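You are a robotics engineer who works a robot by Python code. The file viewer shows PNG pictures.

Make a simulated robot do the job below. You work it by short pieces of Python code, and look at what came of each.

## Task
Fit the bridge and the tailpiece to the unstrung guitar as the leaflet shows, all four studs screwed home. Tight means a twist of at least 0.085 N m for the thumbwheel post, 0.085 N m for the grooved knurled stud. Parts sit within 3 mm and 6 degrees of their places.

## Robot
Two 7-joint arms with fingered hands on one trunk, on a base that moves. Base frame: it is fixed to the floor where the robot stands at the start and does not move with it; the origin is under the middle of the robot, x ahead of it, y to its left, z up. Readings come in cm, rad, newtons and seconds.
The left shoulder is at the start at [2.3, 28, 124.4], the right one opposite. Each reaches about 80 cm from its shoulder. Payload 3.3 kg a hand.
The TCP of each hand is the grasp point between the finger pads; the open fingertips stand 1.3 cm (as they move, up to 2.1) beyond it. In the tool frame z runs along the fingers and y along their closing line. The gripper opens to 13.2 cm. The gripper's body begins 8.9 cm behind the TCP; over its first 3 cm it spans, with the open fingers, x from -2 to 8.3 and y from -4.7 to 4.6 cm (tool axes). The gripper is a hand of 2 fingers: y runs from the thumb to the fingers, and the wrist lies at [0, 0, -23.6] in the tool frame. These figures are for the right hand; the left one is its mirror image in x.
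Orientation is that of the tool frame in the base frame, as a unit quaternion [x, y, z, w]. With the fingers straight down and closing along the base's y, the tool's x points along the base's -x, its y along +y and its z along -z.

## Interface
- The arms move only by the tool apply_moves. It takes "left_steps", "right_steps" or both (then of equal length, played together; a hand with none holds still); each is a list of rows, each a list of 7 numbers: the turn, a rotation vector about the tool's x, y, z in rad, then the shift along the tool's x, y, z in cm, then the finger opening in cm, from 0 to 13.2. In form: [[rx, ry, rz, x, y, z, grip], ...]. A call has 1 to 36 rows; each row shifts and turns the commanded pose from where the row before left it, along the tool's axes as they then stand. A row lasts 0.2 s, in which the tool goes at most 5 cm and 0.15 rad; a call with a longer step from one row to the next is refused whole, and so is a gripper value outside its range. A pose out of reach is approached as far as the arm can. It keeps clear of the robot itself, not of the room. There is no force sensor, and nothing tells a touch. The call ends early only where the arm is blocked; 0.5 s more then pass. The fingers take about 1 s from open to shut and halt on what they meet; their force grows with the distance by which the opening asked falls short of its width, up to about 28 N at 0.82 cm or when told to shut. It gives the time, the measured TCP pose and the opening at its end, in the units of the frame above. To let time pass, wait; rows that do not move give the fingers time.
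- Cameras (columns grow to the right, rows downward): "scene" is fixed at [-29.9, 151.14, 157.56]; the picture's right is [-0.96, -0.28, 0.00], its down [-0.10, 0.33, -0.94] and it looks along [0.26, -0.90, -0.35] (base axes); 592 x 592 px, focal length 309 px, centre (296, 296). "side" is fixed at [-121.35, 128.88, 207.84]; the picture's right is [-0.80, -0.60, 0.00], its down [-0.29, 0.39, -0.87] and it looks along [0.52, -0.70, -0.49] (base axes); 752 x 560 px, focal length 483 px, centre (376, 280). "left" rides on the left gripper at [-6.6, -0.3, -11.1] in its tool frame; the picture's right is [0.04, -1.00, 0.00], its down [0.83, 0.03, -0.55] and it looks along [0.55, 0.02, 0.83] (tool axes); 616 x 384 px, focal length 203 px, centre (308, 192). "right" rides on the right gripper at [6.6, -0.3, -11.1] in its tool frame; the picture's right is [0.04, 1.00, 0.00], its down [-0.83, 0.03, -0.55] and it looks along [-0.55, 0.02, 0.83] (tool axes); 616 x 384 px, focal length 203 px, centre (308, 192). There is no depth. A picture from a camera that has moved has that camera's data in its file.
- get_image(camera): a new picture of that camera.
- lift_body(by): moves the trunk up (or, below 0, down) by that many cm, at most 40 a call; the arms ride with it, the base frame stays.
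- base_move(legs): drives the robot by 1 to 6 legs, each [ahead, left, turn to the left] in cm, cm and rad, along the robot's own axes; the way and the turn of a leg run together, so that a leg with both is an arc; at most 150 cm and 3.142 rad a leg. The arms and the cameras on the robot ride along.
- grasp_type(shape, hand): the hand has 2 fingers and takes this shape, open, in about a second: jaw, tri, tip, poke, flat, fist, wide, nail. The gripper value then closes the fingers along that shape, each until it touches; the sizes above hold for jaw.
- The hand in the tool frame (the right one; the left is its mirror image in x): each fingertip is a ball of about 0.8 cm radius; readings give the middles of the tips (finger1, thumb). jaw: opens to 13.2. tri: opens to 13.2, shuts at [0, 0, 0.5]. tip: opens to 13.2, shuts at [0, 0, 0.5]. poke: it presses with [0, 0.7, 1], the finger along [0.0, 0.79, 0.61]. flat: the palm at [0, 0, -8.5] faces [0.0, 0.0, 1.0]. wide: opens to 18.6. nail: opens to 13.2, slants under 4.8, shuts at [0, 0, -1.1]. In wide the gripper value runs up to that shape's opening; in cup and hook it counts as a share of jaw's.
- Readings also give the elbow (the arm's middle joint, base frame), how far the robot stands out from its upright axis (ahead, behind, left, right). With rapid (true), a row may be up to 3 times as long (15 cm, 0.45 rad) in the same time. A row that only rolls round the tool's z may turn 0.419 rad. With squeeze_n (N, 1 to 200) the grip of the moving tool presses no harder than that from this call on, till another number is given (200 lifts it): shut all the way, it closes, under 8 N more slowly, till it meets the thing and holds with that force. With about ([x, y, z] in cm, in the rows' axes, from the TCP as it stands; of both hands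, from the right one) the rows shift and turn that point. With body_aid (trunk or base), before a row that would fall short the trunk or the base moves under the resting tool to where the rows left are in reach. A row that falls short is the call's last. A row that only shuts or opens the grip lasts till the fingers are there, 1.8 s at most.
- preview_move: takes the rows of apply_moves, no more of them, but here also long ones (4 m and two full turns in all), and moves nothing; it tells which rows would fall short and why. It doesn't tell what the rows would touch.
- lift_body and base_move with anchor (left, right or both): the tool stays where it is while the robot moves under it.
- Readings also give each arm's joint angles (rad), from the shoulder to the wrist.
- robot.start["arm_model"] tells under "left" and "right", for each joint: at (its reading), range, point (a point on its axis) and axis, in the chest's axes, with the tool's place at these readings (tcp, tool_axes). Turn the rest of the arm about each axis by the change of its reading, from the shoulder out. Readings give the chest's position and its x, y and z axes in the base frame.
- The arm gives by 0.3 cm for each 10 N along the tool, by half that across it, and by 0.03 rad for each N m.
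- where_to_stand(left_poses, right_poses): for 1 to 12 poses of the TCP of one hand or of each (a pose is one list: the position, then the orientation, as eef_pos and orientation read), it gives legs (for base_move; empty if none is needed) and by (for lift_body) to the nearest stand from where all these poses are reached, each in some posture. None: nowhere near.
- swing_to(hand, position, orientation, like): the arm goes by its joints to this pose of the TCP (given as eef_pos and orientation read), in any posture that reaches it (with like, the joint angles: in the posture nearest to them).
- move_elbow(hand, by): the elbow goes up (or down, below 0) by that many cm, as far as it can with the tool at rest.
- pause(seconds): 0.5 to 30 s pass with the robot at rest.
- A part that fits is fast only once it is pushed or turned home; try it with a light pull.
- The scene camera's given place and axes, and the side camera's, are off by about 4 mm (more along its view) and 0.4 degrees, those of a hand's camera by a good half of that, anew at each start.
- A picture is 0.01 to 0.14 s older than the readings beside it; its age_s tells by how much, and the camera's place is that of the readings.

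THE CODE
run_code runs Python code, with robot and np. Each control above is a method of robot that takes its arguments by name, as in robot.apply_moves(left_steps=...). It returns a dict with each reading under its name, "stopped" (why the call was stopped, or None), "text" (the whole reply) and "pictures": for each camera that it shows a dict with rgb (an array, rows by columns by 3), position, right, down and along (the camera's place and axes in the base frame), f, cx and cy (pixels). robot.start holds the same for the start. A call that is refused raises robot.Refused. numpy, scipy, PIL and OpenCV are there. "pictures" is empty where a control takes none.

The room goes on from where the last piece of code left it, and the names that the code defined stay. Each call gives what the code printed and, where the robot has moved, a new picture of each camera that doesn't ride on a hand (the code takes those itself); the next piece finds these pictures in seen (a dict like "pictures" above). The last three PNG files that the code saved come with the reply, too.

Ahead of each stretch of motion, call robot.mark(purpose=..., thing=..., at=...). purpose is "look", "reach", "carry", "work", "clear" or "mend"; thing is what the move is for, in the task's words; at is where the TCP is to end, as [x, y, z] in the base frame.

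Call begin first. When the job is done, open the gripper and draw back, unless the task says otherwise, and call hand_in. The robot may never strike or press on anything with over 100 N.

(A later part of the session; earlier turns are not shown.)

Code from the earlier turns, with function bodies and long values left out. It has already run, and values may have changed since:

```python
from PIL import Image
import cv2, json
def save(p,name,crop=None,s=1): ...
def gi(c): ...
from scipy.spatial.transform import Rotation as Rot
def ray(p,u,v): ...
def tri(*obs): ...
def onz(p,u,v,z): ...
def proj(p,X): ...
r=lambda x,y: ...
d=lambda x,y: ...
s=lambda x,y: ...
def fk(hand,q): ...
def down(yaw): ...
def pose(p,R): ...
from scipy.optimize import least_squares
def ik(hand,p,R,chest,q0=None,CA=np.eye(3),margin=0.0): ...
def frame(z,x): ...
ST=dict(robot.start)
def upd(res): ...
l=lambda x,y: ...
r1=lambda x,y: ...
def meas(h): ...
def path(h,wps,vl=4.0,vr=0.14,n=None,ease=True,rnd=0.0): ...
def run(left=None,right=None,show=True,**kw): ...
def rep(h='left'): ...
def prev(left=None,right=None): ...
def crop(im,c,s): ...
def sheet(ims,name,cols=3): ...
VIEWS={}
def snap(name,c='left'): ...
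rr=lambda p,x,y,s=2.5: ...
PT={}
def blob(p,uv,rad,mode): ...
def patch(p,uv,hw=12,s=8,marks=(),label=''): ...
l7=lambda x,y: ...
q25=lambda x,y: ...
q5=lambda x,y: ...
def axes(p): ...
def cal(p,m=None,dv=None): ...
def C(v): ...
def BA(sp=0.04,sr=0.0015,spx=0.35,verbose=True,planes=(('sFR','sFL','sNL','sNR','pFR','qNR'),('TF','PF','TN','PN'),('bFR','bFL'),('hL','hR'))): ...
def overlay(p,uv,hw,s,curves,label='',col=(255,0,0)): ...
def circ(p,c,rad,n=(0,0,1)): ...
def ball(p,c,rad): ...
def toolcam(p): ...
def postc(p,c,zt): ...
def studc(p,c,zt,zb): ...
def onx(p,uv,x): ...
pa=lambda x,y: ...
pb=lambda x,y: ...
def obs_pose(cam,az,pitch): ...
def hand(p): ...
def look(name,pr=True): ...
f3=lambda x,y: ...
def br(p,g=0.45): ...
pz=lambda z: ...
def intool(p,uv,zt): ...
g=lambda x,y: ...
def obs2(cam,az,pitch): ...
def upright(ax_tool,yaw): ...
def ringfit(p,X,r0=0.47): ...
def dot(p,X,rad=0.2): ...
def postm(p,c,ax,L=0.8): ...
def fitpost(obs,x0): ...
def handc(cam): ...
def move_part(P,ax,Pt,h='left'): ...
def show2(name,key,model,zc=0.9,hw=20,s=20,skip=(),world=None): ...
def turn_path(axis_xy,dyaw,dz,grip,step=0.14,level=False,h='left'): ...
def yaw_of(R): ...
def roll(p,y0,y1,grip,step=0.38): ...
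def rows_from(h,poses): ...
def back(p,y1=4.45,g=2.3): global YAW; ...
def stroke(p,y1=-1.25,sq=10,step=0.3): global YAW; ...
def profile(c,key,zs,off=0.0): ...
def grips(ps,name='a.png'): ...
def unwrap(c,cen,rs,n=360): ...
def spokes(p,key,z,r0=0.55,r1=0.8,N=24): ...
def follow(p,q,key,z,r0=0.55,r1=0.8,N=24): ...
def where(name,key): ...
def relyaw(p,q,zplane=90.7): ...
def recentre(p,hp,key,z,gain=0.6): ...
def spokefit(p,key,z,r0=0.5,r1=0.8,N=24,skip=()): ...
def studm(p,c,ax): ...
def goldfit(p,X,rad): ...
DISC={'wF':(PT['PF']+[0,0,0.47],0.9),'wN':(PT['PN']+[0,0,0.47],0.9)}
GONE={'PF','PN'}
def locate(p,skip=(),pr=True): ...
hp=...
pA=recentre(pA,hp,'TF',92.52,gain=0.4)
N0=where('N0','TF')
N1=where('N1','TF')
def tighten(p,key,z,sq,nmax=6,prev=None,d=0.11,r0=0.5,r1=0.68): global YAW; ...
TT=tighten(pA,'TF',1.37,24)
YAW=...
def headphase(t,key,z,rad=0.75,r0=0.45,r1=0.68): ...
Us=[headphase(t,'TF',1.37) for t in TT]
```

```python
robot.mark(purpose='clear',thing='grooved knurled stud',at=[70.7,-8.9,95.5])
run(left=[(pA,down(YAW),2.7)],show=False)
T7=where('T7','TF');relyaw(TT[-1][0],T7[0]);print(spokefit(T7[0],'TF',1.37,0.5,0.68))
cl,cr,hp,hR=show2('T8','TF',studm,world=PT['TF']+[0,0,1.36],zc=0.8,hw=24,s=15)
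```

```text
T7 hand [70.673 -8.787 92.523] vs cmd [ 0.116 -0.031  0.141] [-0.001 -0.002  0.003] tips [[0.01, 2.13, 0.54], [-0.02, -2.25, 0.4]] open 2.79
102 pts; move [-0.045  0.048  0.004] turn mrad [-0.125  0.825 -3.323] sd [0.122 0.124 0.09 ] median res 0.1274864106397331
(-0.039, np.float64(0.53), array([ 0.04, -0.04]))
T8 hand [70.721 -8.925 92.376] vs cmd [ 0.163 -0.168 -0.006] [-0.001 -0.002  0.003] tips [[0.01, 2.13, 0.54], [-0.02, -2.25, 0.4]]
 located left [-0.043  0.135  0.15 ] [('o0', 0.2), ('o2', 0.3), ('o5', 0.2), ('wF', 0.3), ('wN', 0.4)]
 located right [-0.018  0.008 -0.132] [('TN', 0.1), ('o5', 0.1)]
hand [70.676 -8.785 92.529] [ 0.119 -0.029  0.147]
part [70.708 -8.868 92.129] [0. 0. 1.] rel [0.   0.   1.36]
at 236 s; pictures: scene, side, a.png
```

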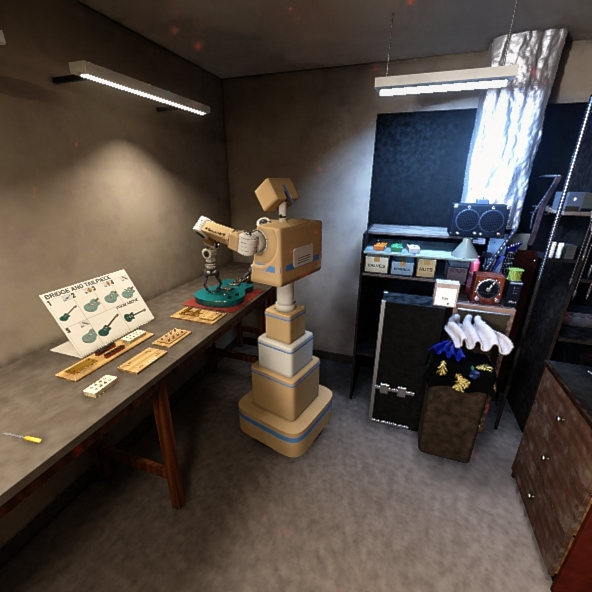

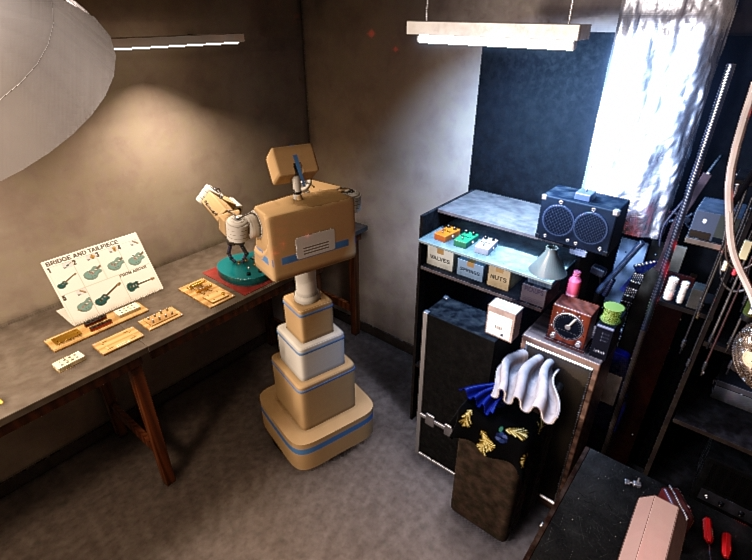

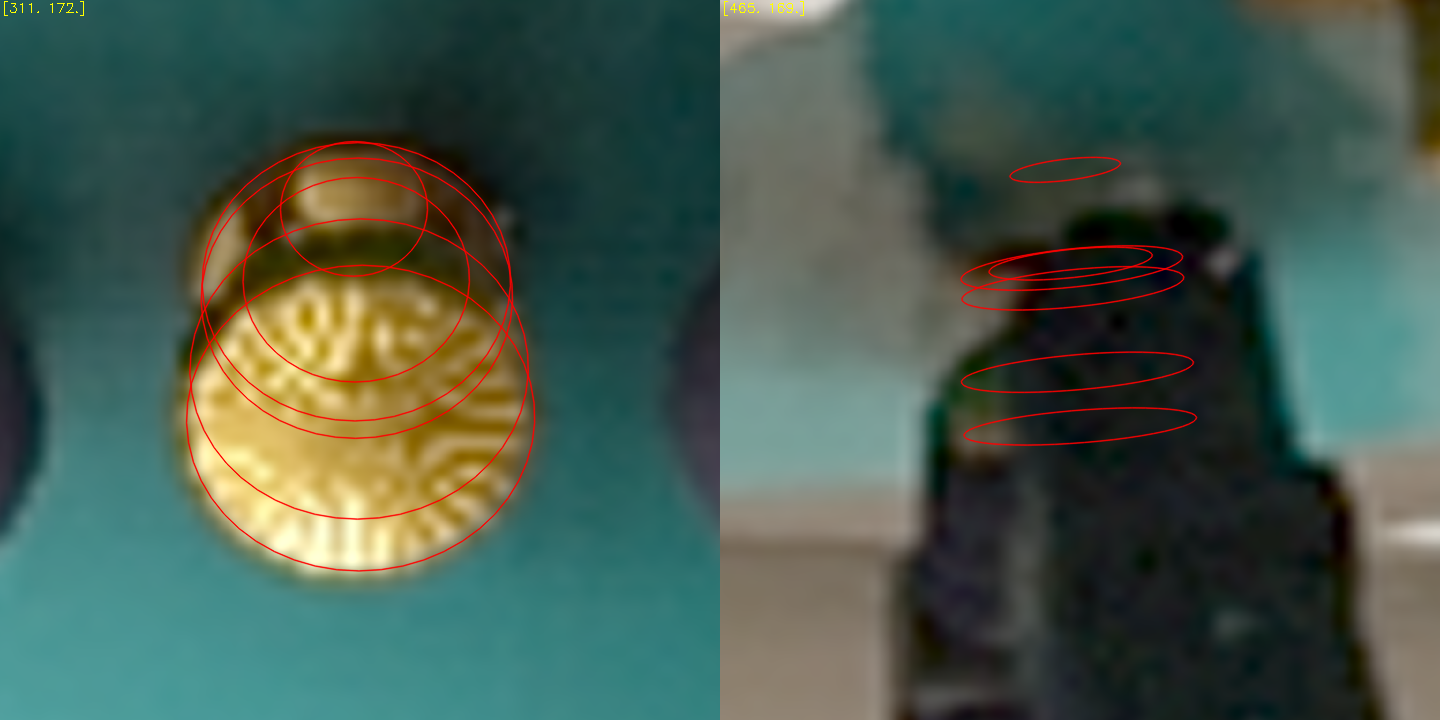

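```python
robot.mark(purpose='work',thing='grooved knurled stud',at=[70.7,-8.9,92.4])
print(ST['left_joint angles'],YAW)
pA=pA+[0.02,-0.05,-0.06]
run(left=[(pA,down(YAW),0)],squeeze_n=200,show=False)
U0=where('U0','TF')
run(left=[(pA,down(YAW-0.3),0)],show=False);YAW-=0.3
U1=where('U1','TF')
robot.mark(purpose='clear',thing='grooved knurled stud',at=[70.7,-8.9,95.5])
run(left=[(pA,down(YAW),2.7)],show=False)
U2=where('U2','TF');relyaw(U1[0],U2[0])
for t in(T7,U0,U1,U2): print(spokefit(t[0],'TF',1.37,0.5,0.68))
sheet([cv2.resize(np.repeat(np.clip(headphase(t,'TF',1.37)*1.0,0,255).astype(np.uint8)[...,None],3,2),(1440,50)) for t in(T7,U0,U1,U2)],'b.png',1)
```

```text
[1.833, 0.101, -2.311, 1.403, -0.895, 0.351, -2.574] -1.07
U0 hand [70.578 -8.803 92.351] vs cmd [0.    0.004 0.03 ] [-0.002 -0.002  0.006] tips [[0.0, 1.2, 0.44], [0.02, -1.21, 0.32]] open 1.2
U1 hand [70.642 -8.822 92.367] vs cmd [ 0.065 -0.016  0.045] [0.001 0.001 0.007] tips [[0.0, 1.2, 0.44], [0.02, -1.21, 0.32]] open 1.19
U2 hand [70.681 -8.866 92.409] vs cmd [ 0.104 -0.06   0.087] [-0.     0.001  0.008] tips [[0.02, 2.07, 0.5], [-0.12, -2.13, 0.39]] open 2.87
70 pts; move [ 0.034 -0.034  0.043] turn mrad [-0.913 -0.421  0.071] sd [0.221 0.138 0.115] median res 0.149268343714823
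(-0.039, np.float64(0.53), array([ 0.04, -0.04]))
(-0.033, np.float64(0.48), array([ 0.  , -0.04]))
(-0.086, np.float64(0.43), array([-0.08,  0.1 ]))
(-0.075, np.float64(0.51), array([ 0.02, -0.04]))
at 239 s; pictures: scene, side, b.png
```

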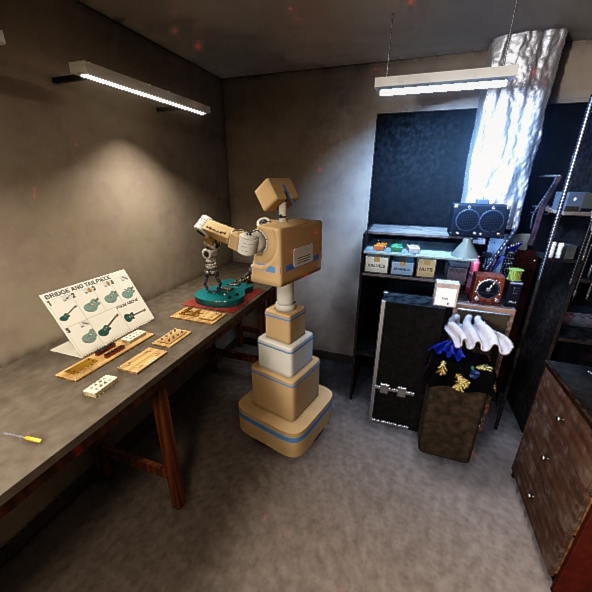

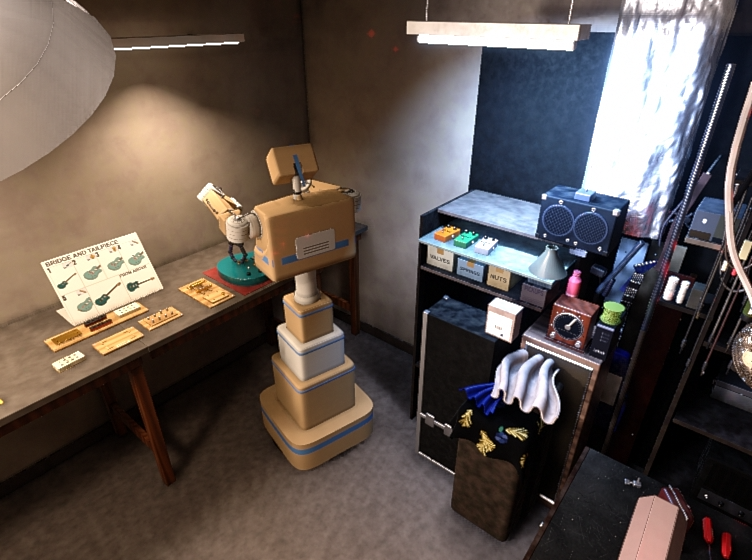

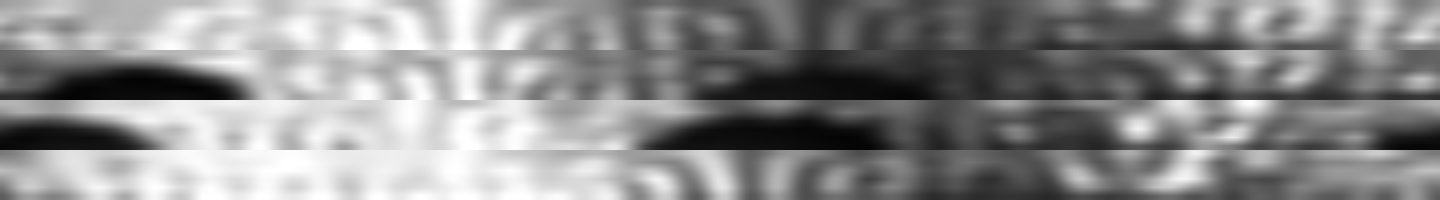

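```python
robot.mark(purpose='work',thing='grooved knurled stud',at=[70.7,-8.9,92.4])
back(pA,3.0,g=2.5)
V0=where('V0','TF')
pA=recentre(pA,V0[2],'TF',92.42,gain=0.4)
stroke(pA,1.75,sq=200,step=0.25)
VV=[where('V1','TF')]
for i in range(2):
    run(left=[(pA,down(YAW-0.13),0)],show=False);YAW-=0.13
    VV.append(where('V%d'%(i+2),'TF'))
    _=follow(VV[-2][0],VV[-1][0],'TF',1.36,0.52,0.7)
sheet([cv2.resize(np.repeat(np.clip(headphase(t,'TF',1.36,r0=0.5,r1=0.72),0,255).astype(np.uint8)[...,None],3,2),(1440,50)) for t in VV],'b.png',1)
sheet([patch(p[0],np.array([311,178]),16,16) for p in VV],'a.png',3)
```

```text
V0 hand [70.805 -8.926 92.427] vs cmd [ 0.227 -0.119  0.105] [-0.001 -0.007  0.006] tips [[0.02, 2.07, 0.5], [-0.05, -2.1, 0.56]] open 2.47
left t 245.6 pos [70.68 -8.04 92.37] err [0.141 0.743 0.055] roterr [ 0.007 -0.004  0.011] open 0.0 q [1.773, 0.145, -2.18, 1.375, -1.04, 0.288, 0.171]
V1 hand [70.844 -8.488 92.399] vs cmd [0.305 0.295 0.083] [ 0.007 -0.004  0.009] tips [[-0.08, 0.5, 0.47], [0.0, -0.46, 0.44]] open 0.0
V2 hand [70.316 -8.034 92.337] vs cmd [-0.223  0.749  0.021] [ 0.011 -0.004  0.008] tips [[0.06, 0.46, 0.41], [-0.08, -0.43, 0.3]] open 0.0
hand turned -0.131, wheel turned 0.124 (mod 0.262), coherence 0.43
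V3 hand [71.257 -8.115 92.348] vs cmd [0.718 0.668 0.032] [ 0.009 -0.007  0.007] tips [[0.06, 0.46, 0.41], [-0.08, -0.43, 0.3]] open 0.0
hand turned -0.130, wheel turned -0.129 (mod 0.262), coherence 0.80
at 247 s; pictures: scene, side, b.png, a.png
```

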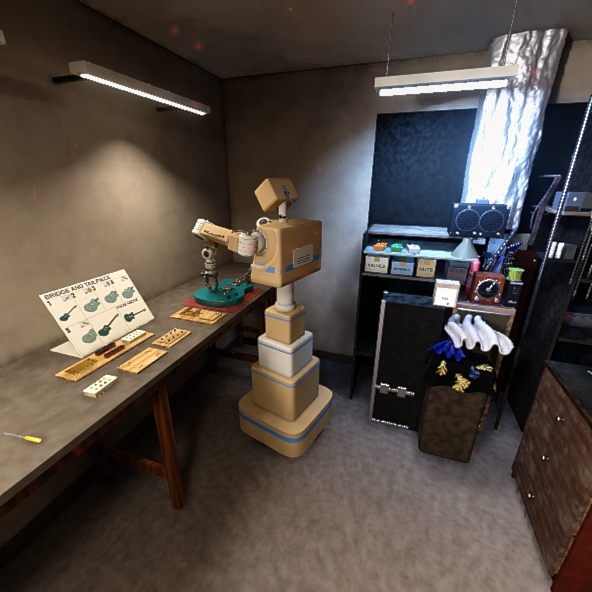

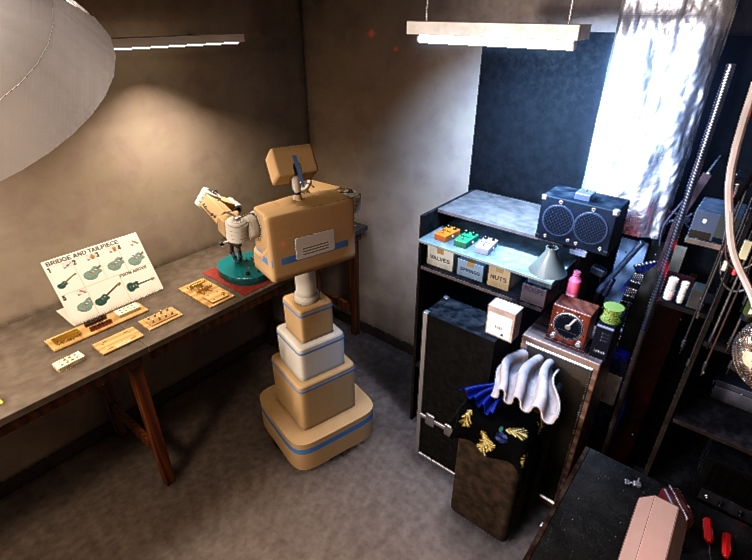

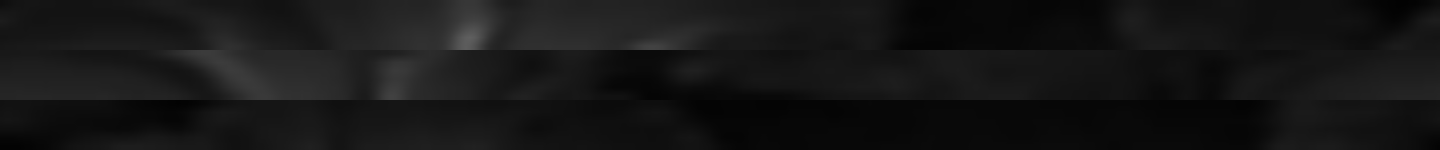

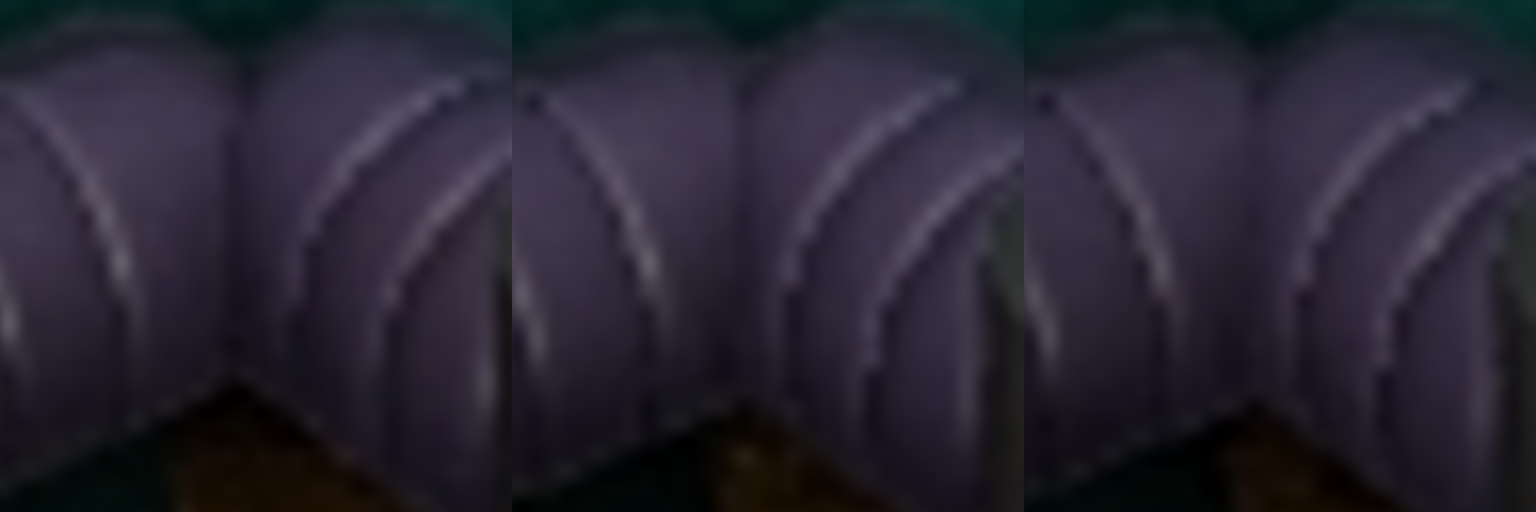

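```python
robot.mark(purpose='mend',thing='grooved knurled stud',at=[70.7,-8.9,92.5])
Rb=snap('V3r','right')
run(left=[(pA,down(YAW),2.9)])
W0=look('W0');W0r=snap('W0r','right')
ims=[]
for p in(W0,W0r):
    c=cal(p);im=cv2.resize(br(p,0.6)['rgb'],None,fx=2.5,fy=2.5,interpolation=cv2.INTER_CUBIC)
    cvs=[circ(c,PT['TN'],0.53),circ(c,PT['TF']+[0,0,1.36],0.75),circ(c,PT['PF']+[0,0,0.48],0.9),circ(c,PT['PN']+[0,0,0.48],0.9)]+[circ(c,PT[k],0.17) for k in('o0','o2','o5')]
    for cv in cvs: cv2.polylines(im,[(np.array(cv)*2.5*16).astype(np.int32)],False,(255,0,0),1,cv2.LINE_AA,4)
    ims.append(im)
Image.fromarray(ims[0]).save('l.png');Image.fromarray(np.ascontiguousarray(np.rot90(ims[1],2))).save('r.png')
```

```text
left t 248.6 pos [70.62 -8.73 92.33] err [0.081 0.053 0.015] roterr [-0.    -0.006  0.006] open 2.73 q [1.794, 0.129, -2.222, 1.389, -0.986, 0.305, -0.063]
W0 hand [70.779 -8.764 92.431] vs cmd [0.24  0.02  0.116] [-0.002 -0.005  0.   ] tips [[-0.02, 2.2, 0.51], [-0.03, -2.27, 0.45]]
at 249 s; pictures: scene, side, l.png, r.png
```

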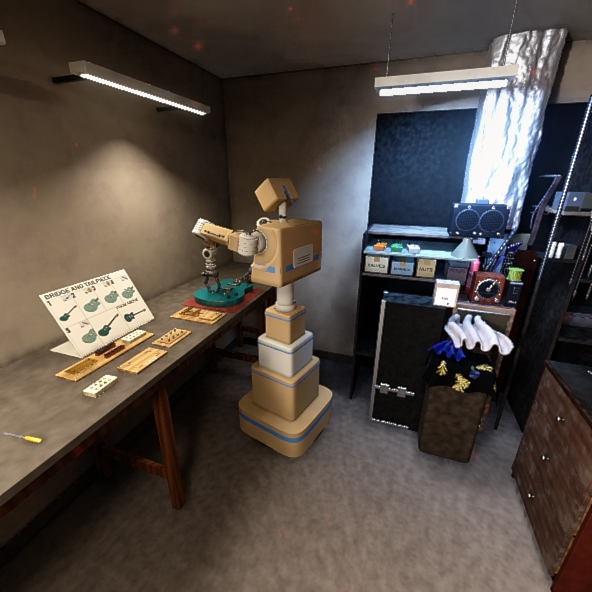

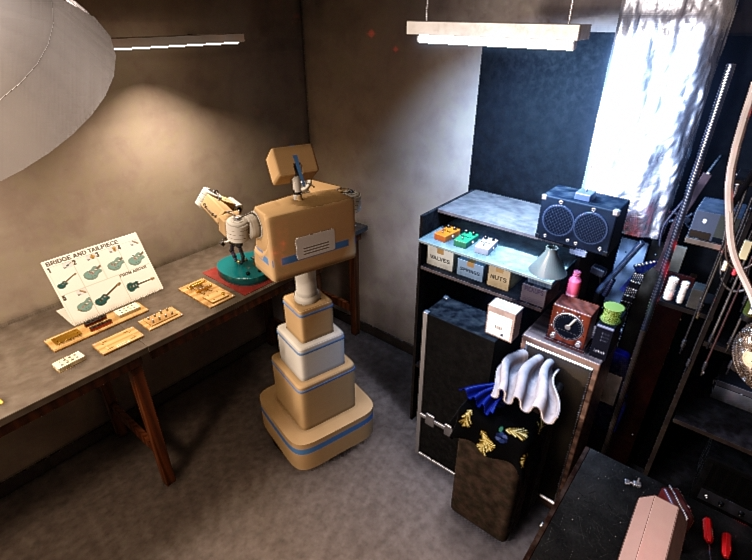

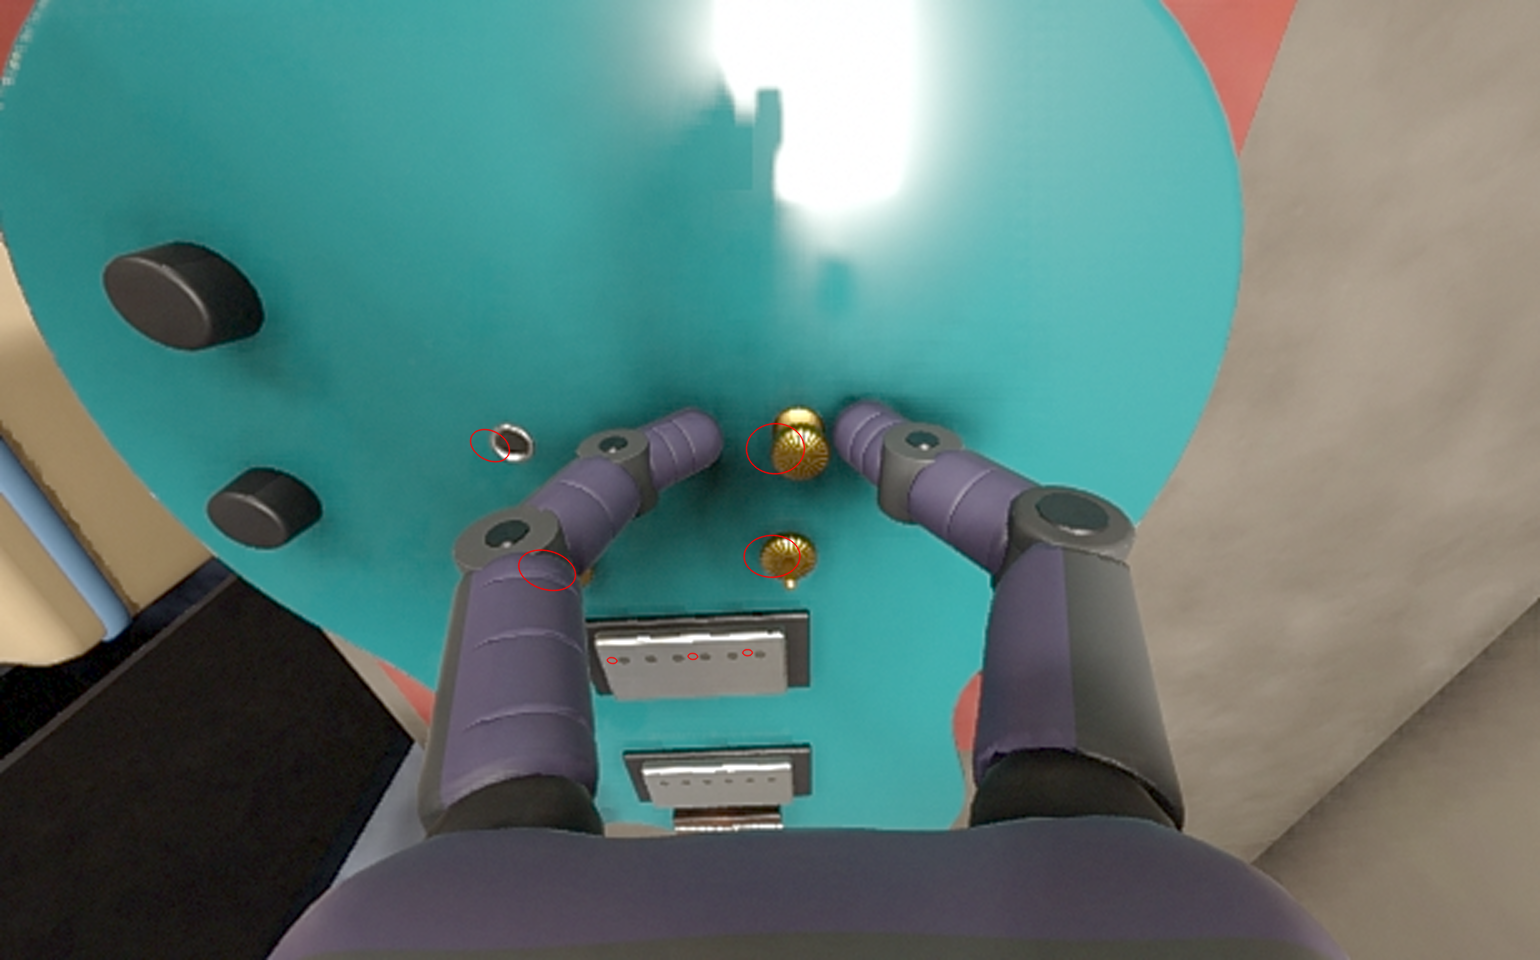

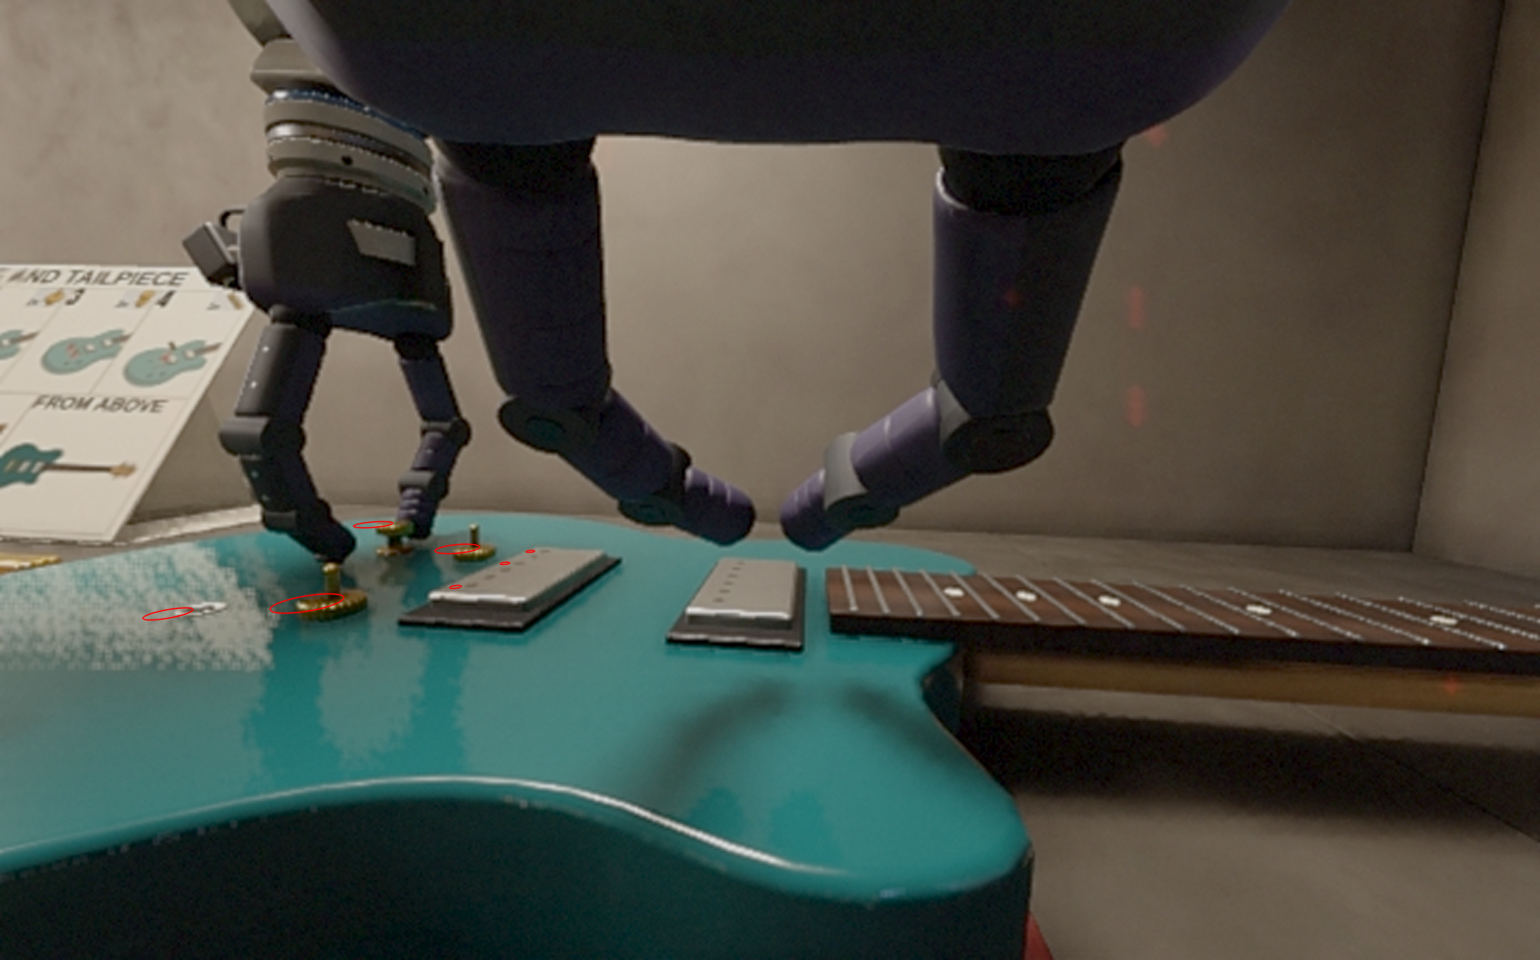

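```python
L_=look('W1');R_=snap('W1r','right')
save(br(L_,0.6),'a.png',s=2.5)
im=np.rot90(br(R_,0.55)['rgb'],2);save(im,'b.png',s=2.5)
sc_=gi('scene');sd_=gi('side')
save(sd_,'c.png',s=1.5)
print(ST.keys())
print(robot.start['text'][:1500])
```

```text
W1 hand [70.779 -8.764 92.431] vs cmd [0.24  0.02  0.116] [-0.002 -0.005  0.   ] tips [[-0.02, 2.2, 0.51], [-0.03, -2.27, 0.45]]
dict_keys(['stopped', 'text', 'time', 'left_eef_pos', 'left_orientation', 'left_opening', 'left_shape', 'left_fingertips', 'left_joint angles', 'left_elbow', 'right_eef_pos', 'right_orientation', 'right_opening', 'right_shape', 'right_fingertips', 'right_joint angles', 'right_elbow', 'trunk travel left (down, up)', 'robot x, y, heading', 'stands out', 'chest position', 'chest axes', 'pictures', 'arm_model', "left joints allow a turn about the tool's z of", "right joints allow a turn about the tool's z of", 'right hand out of reach, approached as far as the arm can'])
time: 0.0
left_eef_pos: [35.87, 19.89, 114.66]
left_orientation: [0.0, 1.0, 0.0, -0.002]
left_opening: 13.19
left_shape: jaw
left_fingertips: [[0.05, 7.42, 0.45], [0.03, -7.55, 0.43]]
left_joint angles: [2.377, 0.4, -1.868, 1.789, -1.461, 0.709, -1.822]
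left_elbow: [22.53, 36.81, 143.59]
right_eef_pos: [39.76, -9.8, 110.59]
right_orientation: [0.0, 1.0, 0.0, 0.0]
right_opening: 13.18
right_shape: jaw
right_fingertips: [[0.01, 7.39, 0.52], [-0.09, -7.33, 0.48]]
right_joint angles: [2.187, 0.059, -1.826, 1.419, -1.461, 0.621, 1.316]
right_elbow: [26.85, -27.23, 140.15]
trunk travel left (down, up): [-52.5, 23.6]
robot x, y, heading: [0.31, -0.08, -0.004]
stands out: [45.0, 28.0, 43.2, 34.0]
chest position: [0.77, 0.24, 124.27]
chest axes: [[0.9998, 0.0, -0.0184], [0.0, 1.0, -0.0006], [0.0184, 0.0006, 0.9998]]
at 249 s; pictures: a.png, b.png, c.png
```

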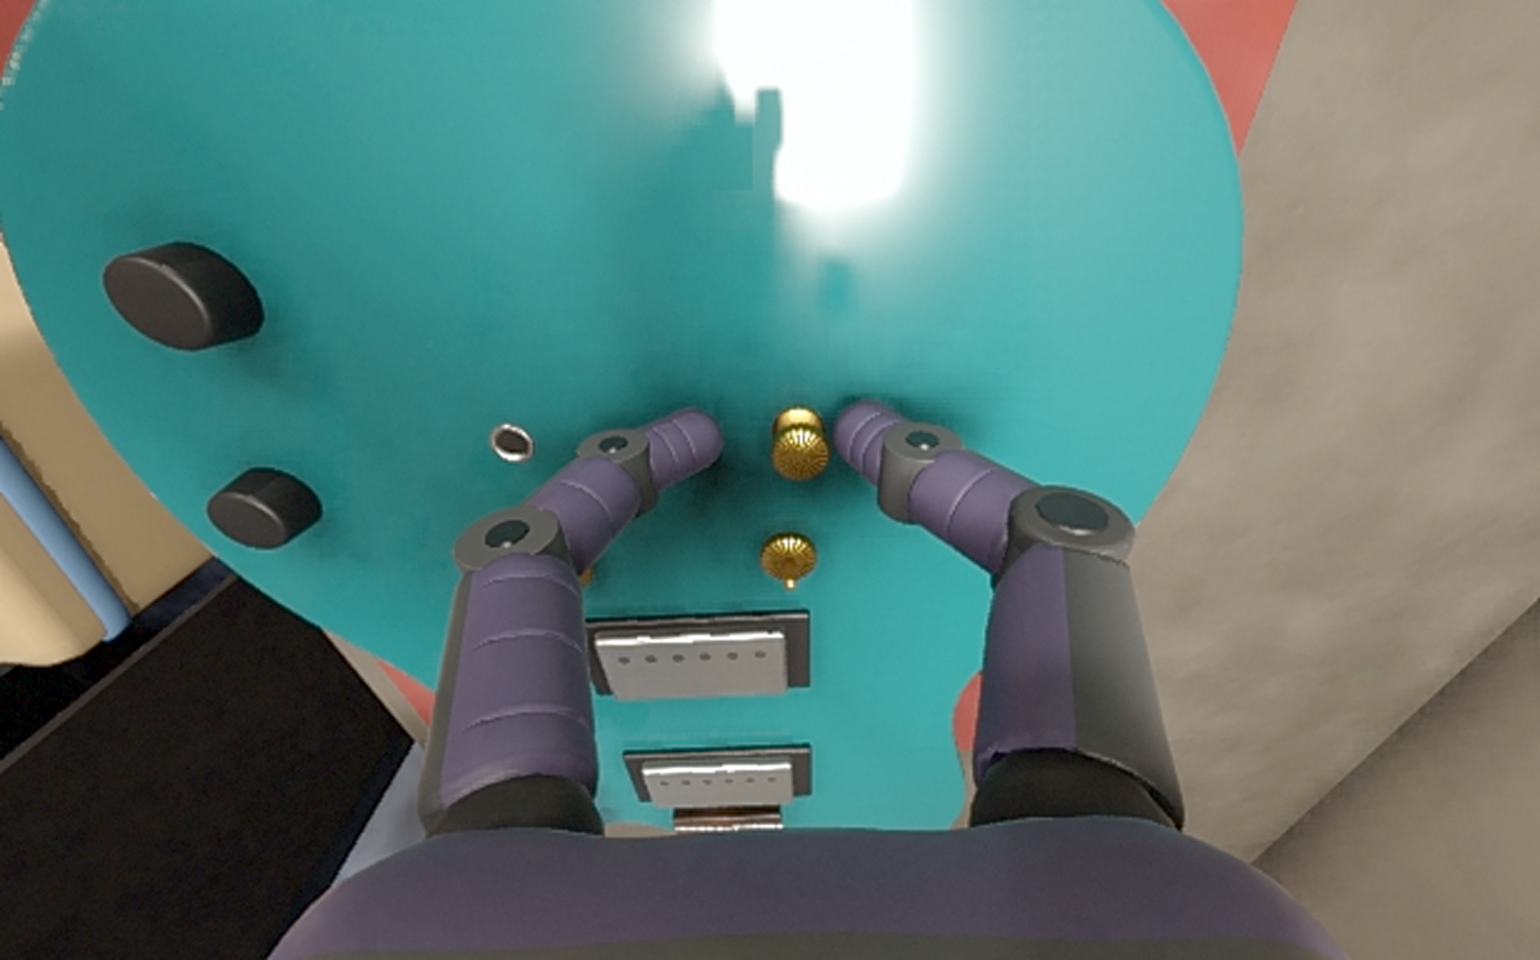

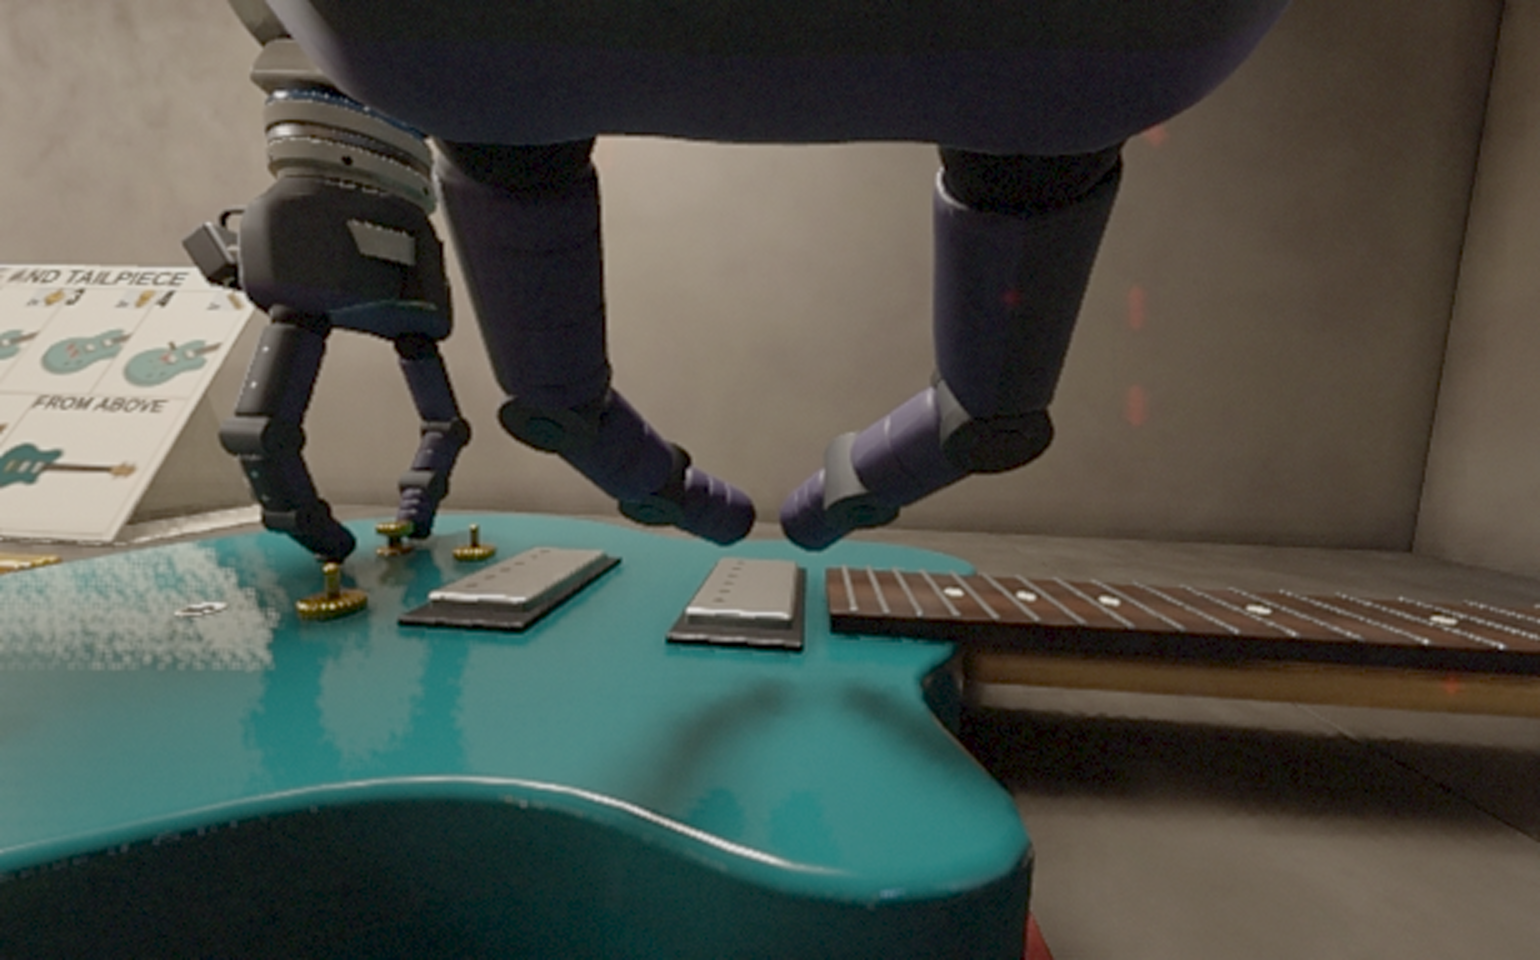

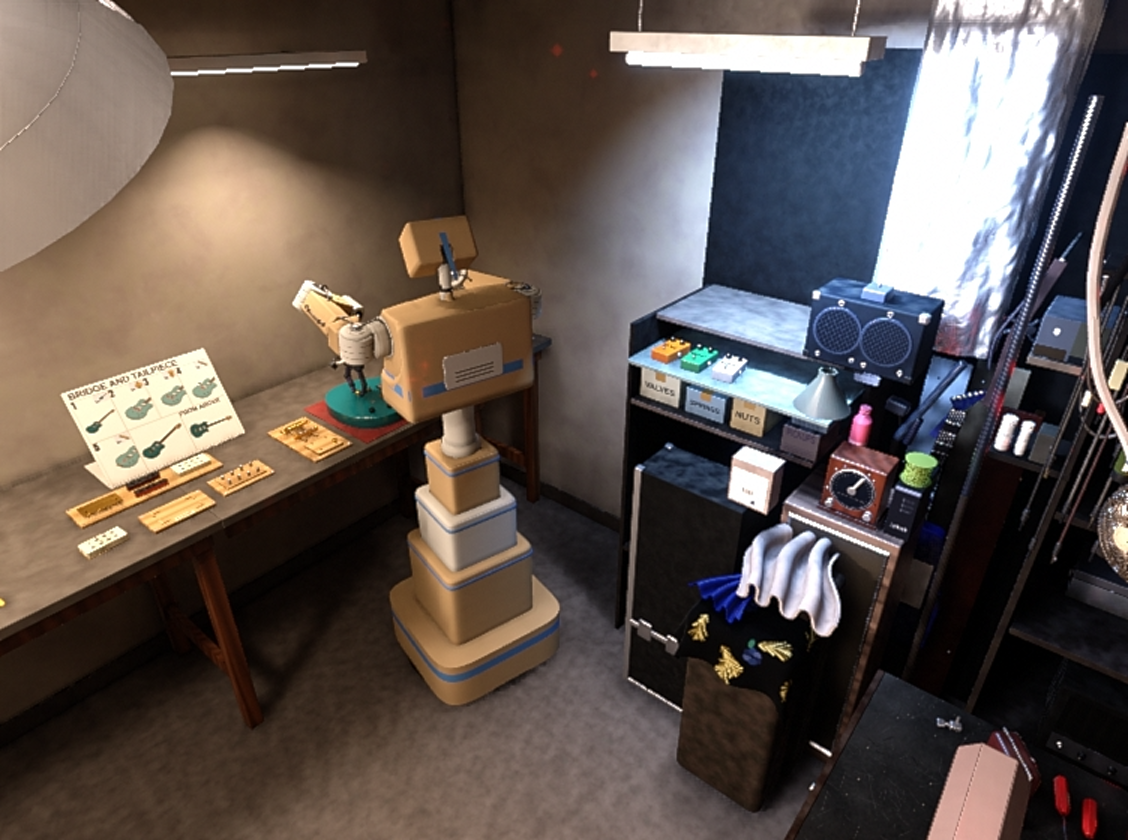

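```python
PT0={k:v.copy() for k,v in PT.items()};DISC0={k:(v[0].copy(),v[1]) for k,v in DISC.items()}
cl=cal(L_);cr=cal(R_)
GK=['PF','PN','TF','TN','o0','o1','o2','o3','o4','o5']
G0c=np.array([66.5,-11,0.])
def shifted(X,s): return G0c+Rot.from_euler('z',s[2]).apply(X-G0c)+[s[0],s[1],0]
print('TN',onz(cl,512/2.5,443/2.5,90.785)-PT0['TN'],'wF',onz(cl,789/2.5,557/2.5,91.237)-DISC0['wF'][0],'o5',onz(cl,624/2.5,660/2.5,91.63)-PT0['o5'],'o0',onz(cl,760/2.5,654/2.5,91.63)-PT0['o0'])
s0=np.array([0.75,-0.15,0])
obs=[]
for k in('o0','o1','o2','o3','o4','o5'):
    uv,sc=dot(cl,shifted(PT0[k],s0),0.17);print(k,uv,sc,onz(cl,*uv,PT0[k][2])-PT0[k]);obs.append(('l',PT0[k],uv,0.3))
uv,sc=ringfit(cl,shifted(PT0['TN'],s0),0.53);print('TN',uv,sc,onz(cl,*uv,90.785)-PT0['TN']);obs.append(('l',PT0['TN'],uv,0.25))
uv,sc=goldfit(cl,shifted(DISC0['wF'][0],s0),0.9);print('wF',uv,sc,onz(cl,*uv,91.237)-DISC0['wF'][0]);obs.append(('l',DISC0['wF'][0],uv,0.5))
uv,sc=ringfit(cr,shifted(PT0['TN'],s0),0.53);print('TN r',uv,sc,onz(cr,*uv,90.785)-PT0['TN'])
ims=[]
for v in ('V3r','W1r'):
    q=VIEWS[v];print(v,q['position'],q['along'])
    ims.append(cv2.resize(np.ascontiguousarray(np.rot90(br(q,0.55)['rgb'],2)[170:290,40:280]),None,fx=6,fy=6,interpolation=cv2.INTER_CUBIC))
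sheet(ims,'a.png',1)
```

```text
TN [ 0.666 -0.     0.   ] wF [ 0.556 -0.104 -0.   ] o5 [ 0.445 -0.056 -0.002] o0 [ 0.451 -0.159  0.002]
o0 [304.043 261.944] 0.40485477 [ 0.448 -0.21   0.   ]
o1 [293.066 262.172] 0.432647 [ 0.471 -0.156  0.   ]
o2 [282.074 262.936] 0.46955442 [ 0.446 -0.139  0.   ]
o3 [271.201 263.142] 0.4668281 [ 0.456 -0.126  0.   ]
o4 [260.426 263.924] 0.4982221 [ 0.448 -0.154  0.   ]
o5 [249.615 264.089] 0.4706056 [ 0.445 -0.066  0.   ]
TN [204.856 177.273] 9.028422 [ 0.668 -0.007  0.   ]
wF [315.246 222.7  ] 0.27459556 [ 0.528 -0.089 -0.   ]
TN r [536.168 140.504] 4.8634267 [ 0.538 -0.401  0.   ]
V3r [ 46.85 -28.24  97.7 ] [ 0.994  0.011 -0.106]
W1r [ 46.89 -28.28  97.64] [ 0.994  0.009 -0.109]
at 249 s; pictures: a.png
```

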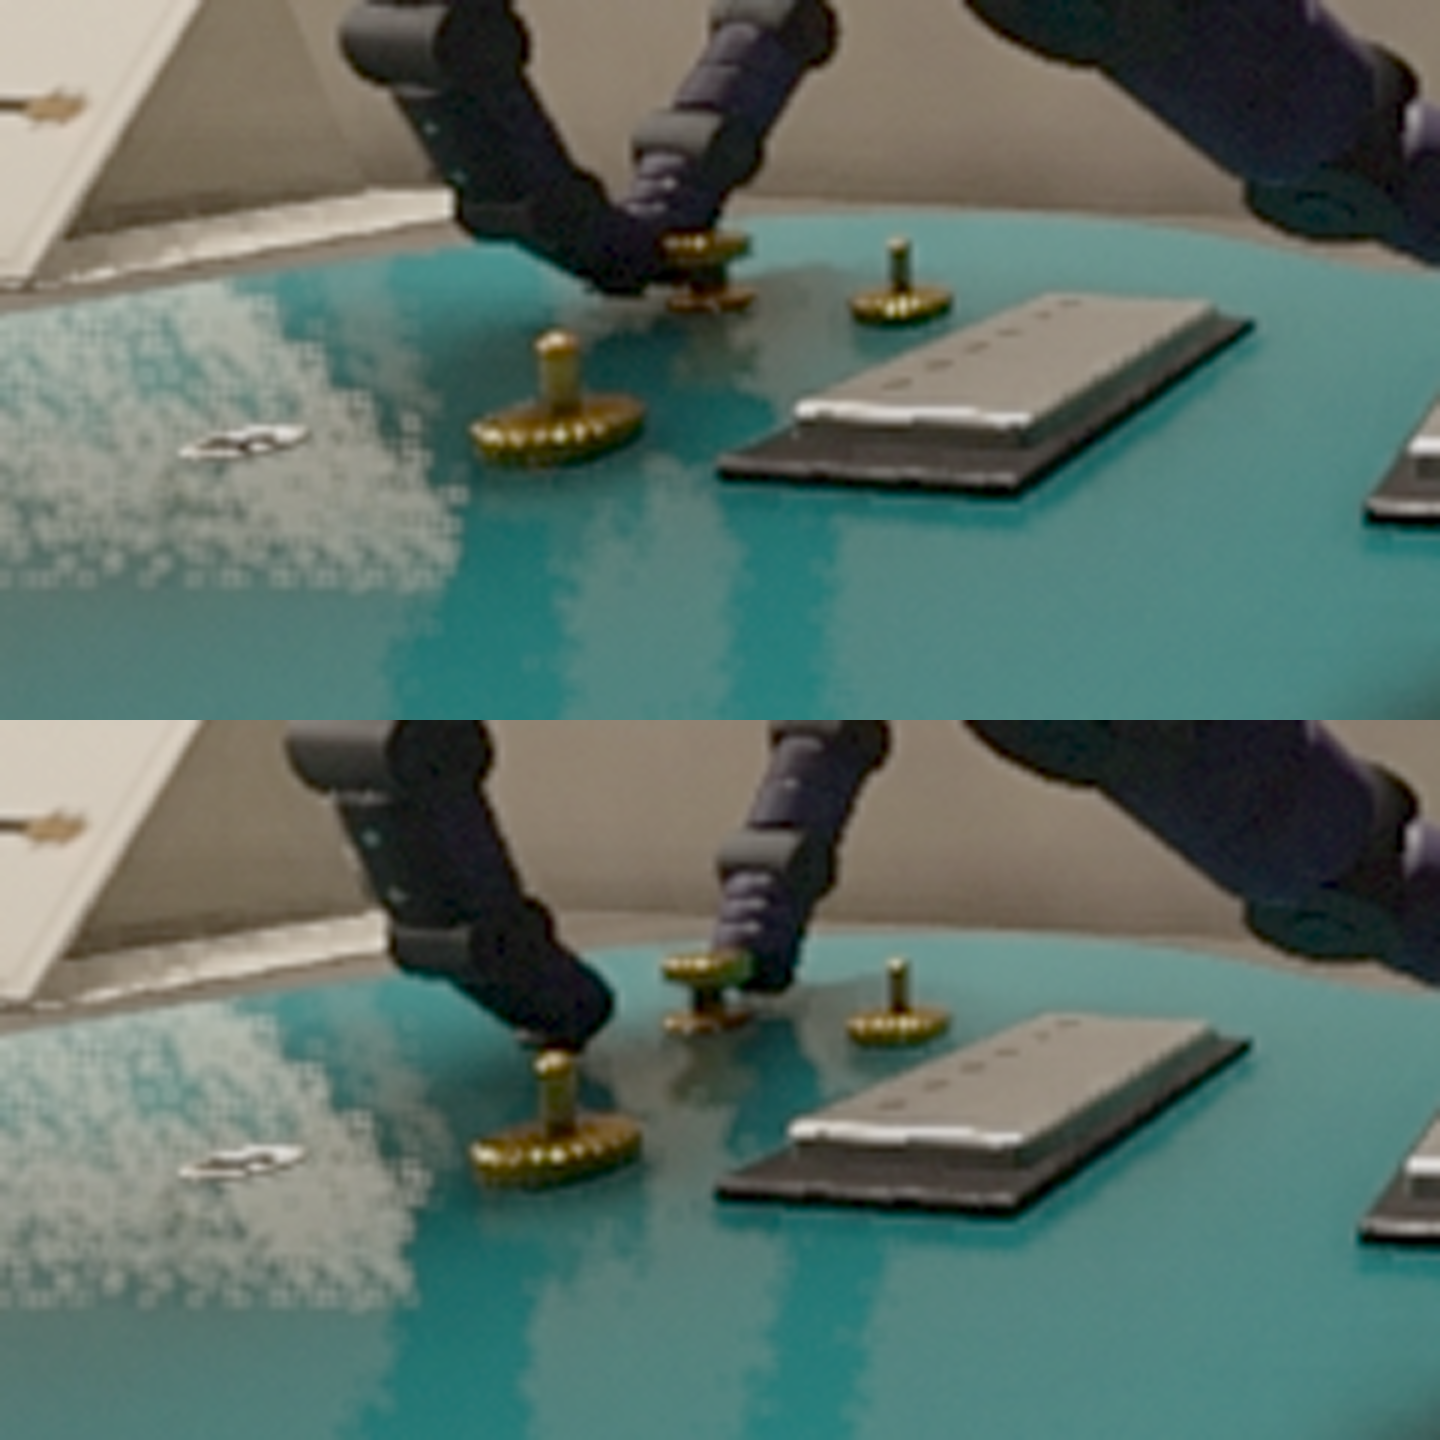

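```python
def gobs(p,s,keys=('TN','o0','o1','o2','o3','o4','o5','wF','wN')):
    c=cal(p);out=[]
    for k in keys:
        X0=DISC0[k][0] if k in DISC0 else PT0[k];X=shifted(X0,s)
        if (X-c['position'])@c['along']<3: continue
        u=proj(c,X)
        if not(8<u[0]<608 and 8<u[1]<376): continue
        if k in DISC0:
            if p['cam']!='left': continue
            uv,sc=goldfit(c,X,0.9);ok=sc>0.2;w=0.5
        elif k[0]=='o': uv,sc=dot(c,X,0.17);ok=sc>0.17;w=0.25 if k in('o0','o2','o5') else 0.45
        else: uv,sc=ringfit(c,X,0.53);ok=sc>(5.5 if p['cam']=='left' else 3.5);w=0.25
        if ok: out.append((k,X0,uv,w))
    return out
def gfit(names,s):
    obs={n:gobs(VIEWS[n],s) for n in names}
    def f(x):
        e=[]
        for i,n in enumerate(names):
            dv=x[3+6*i:9+6*i];c=cal(VIEWS[n],dv=dv)
            e+=[(proj(c,shifted(X,x[:3]))-uv)/w for k,X,uv,w in obs[n]]+[dv/np.array([.08]*3+[.0015]*3)]
        return np.concatenate(e)
    s_=least_squares(f,np.r_[s,np.zeros(6*len(names))],loss='cauchy',f_scale=1.5)
    sd=np.sqrt(np.diag(np.linalg.inv(s_.jac.T@s_.jac)))
    print('shift',s_.x[:3],'sd',sd[:3])
    for i,n in enumerate(names):
        c=cal(VIEWS[n],dv=s_.x[3+6*i:9+6*i]);print(n,s_.x[3+6*i:6+6*i],[(k,(proj(c,shifted(X,s_.x[:3]))-uv).round(1)) for k,X,uv,w in obs[n]])
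    return s_.x[:3]
def setshift(s):
    for k in GK: PT[k]=shifted(PT0[k],s)
    for k in DISC0: DISC[k]=(shifted(DISC0[k][0],s),DISC0[k][1])
SH=gfit(['W1','W1r'],np.array([0.6,-0.1,-0.022]))
SH=gfit(['W1','W1r'],SH);setshift(SH)
print({k:PT[k] for k in GK})
cl=locate(L_);cr=locate(R_)
def allm(c): return postm(c,PT['PF']+[0,0,.5],[0,0,1],0)+postm(c,PT['PN']+[0,0,.5],[0,0,1],0)+studm(c,PT['TF']+[0,0,1.35],[0,0,1])[:4]+[circ(c,PT['TN'],0.53)]
sheet([overlay(br(cl,0.6),np.array([262,215]),70,7,allm(cl)),overlay(br(cr,0.5),np.array([480,160]),70,7,allm(cr))[::-1,::-1]],'a.png',2)
```

```text
shift [ 0.663 -0.146 -0.025] sd [0.085 0.103 0.003]
W1 [ 0.036 -0.059 -0.03 ] [('TN', array([-0. ,  0.1])), ('o0', array([ 0. , -0.1])), ('o1', array([-0.2, -0. ])), ('o2', array([0.1, 0. ])), ('o3', array([-0.1, -0.1])), ('o4', array([-0.3, -0.4])), ('o5', array([ 0., -0.])), ('wF', array([0.5, 1.1]))]
W1r [-0.036  0.059  0.082] [('TN', array([0., 0.]))]
shift [ 0.659 -0.146 -0.024] sd [0.085 0.103 0.003]
W1 [ 0.036 -0.059 -0.03 ] [('TN', array([-0. ,  0.1])), ('o0', array([ 0. , -0.1])), ('o1', array([-0.2, -0. ])), ('o2', array([0.1, 0.1])), ('o3', array([-0.2, -0.1])), ('o4', array([-0.3, -0.4])), ('o5', array([-0., -0.])), ('wF', array([0.5, 1.1]))]
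W1r [-0.036  0.059  0.082] [('TN', array([0., 0.]))]
{'PF': array([ 70.7  , -13.574,  90.767]), 'PN': array([ 63.336, -13.056,  90.773]), 'TF': array([71.418, -9.117, 90.769]), 'TN': array([63.255, -8.559, 90.785]), 'o0': array([ 69.208, -17.691,  91.628]), 'o1': array([ 68.175, -17.683,  91.58 ]), 'o2': array([ 67.206, -17.573,  91.642]), 'o3': array([ 66.18 , -17.539,  91.58 ]), 'o4': array([ 65.183, -17.467,  91.58 ]), 'o5': array([ 64.23 , -17.358,  91.632])}
 located left [ 0.041 -0.055 -0.023] [('TN', 0.1), ('o0', 0.2), ('o2', 0.0), ('o5', 0.1), ('wF', 1.2)]
 located right [-0.037  0.061  0.088] [('TN', 0.0)]
at 249 s; pictures: a.png
```

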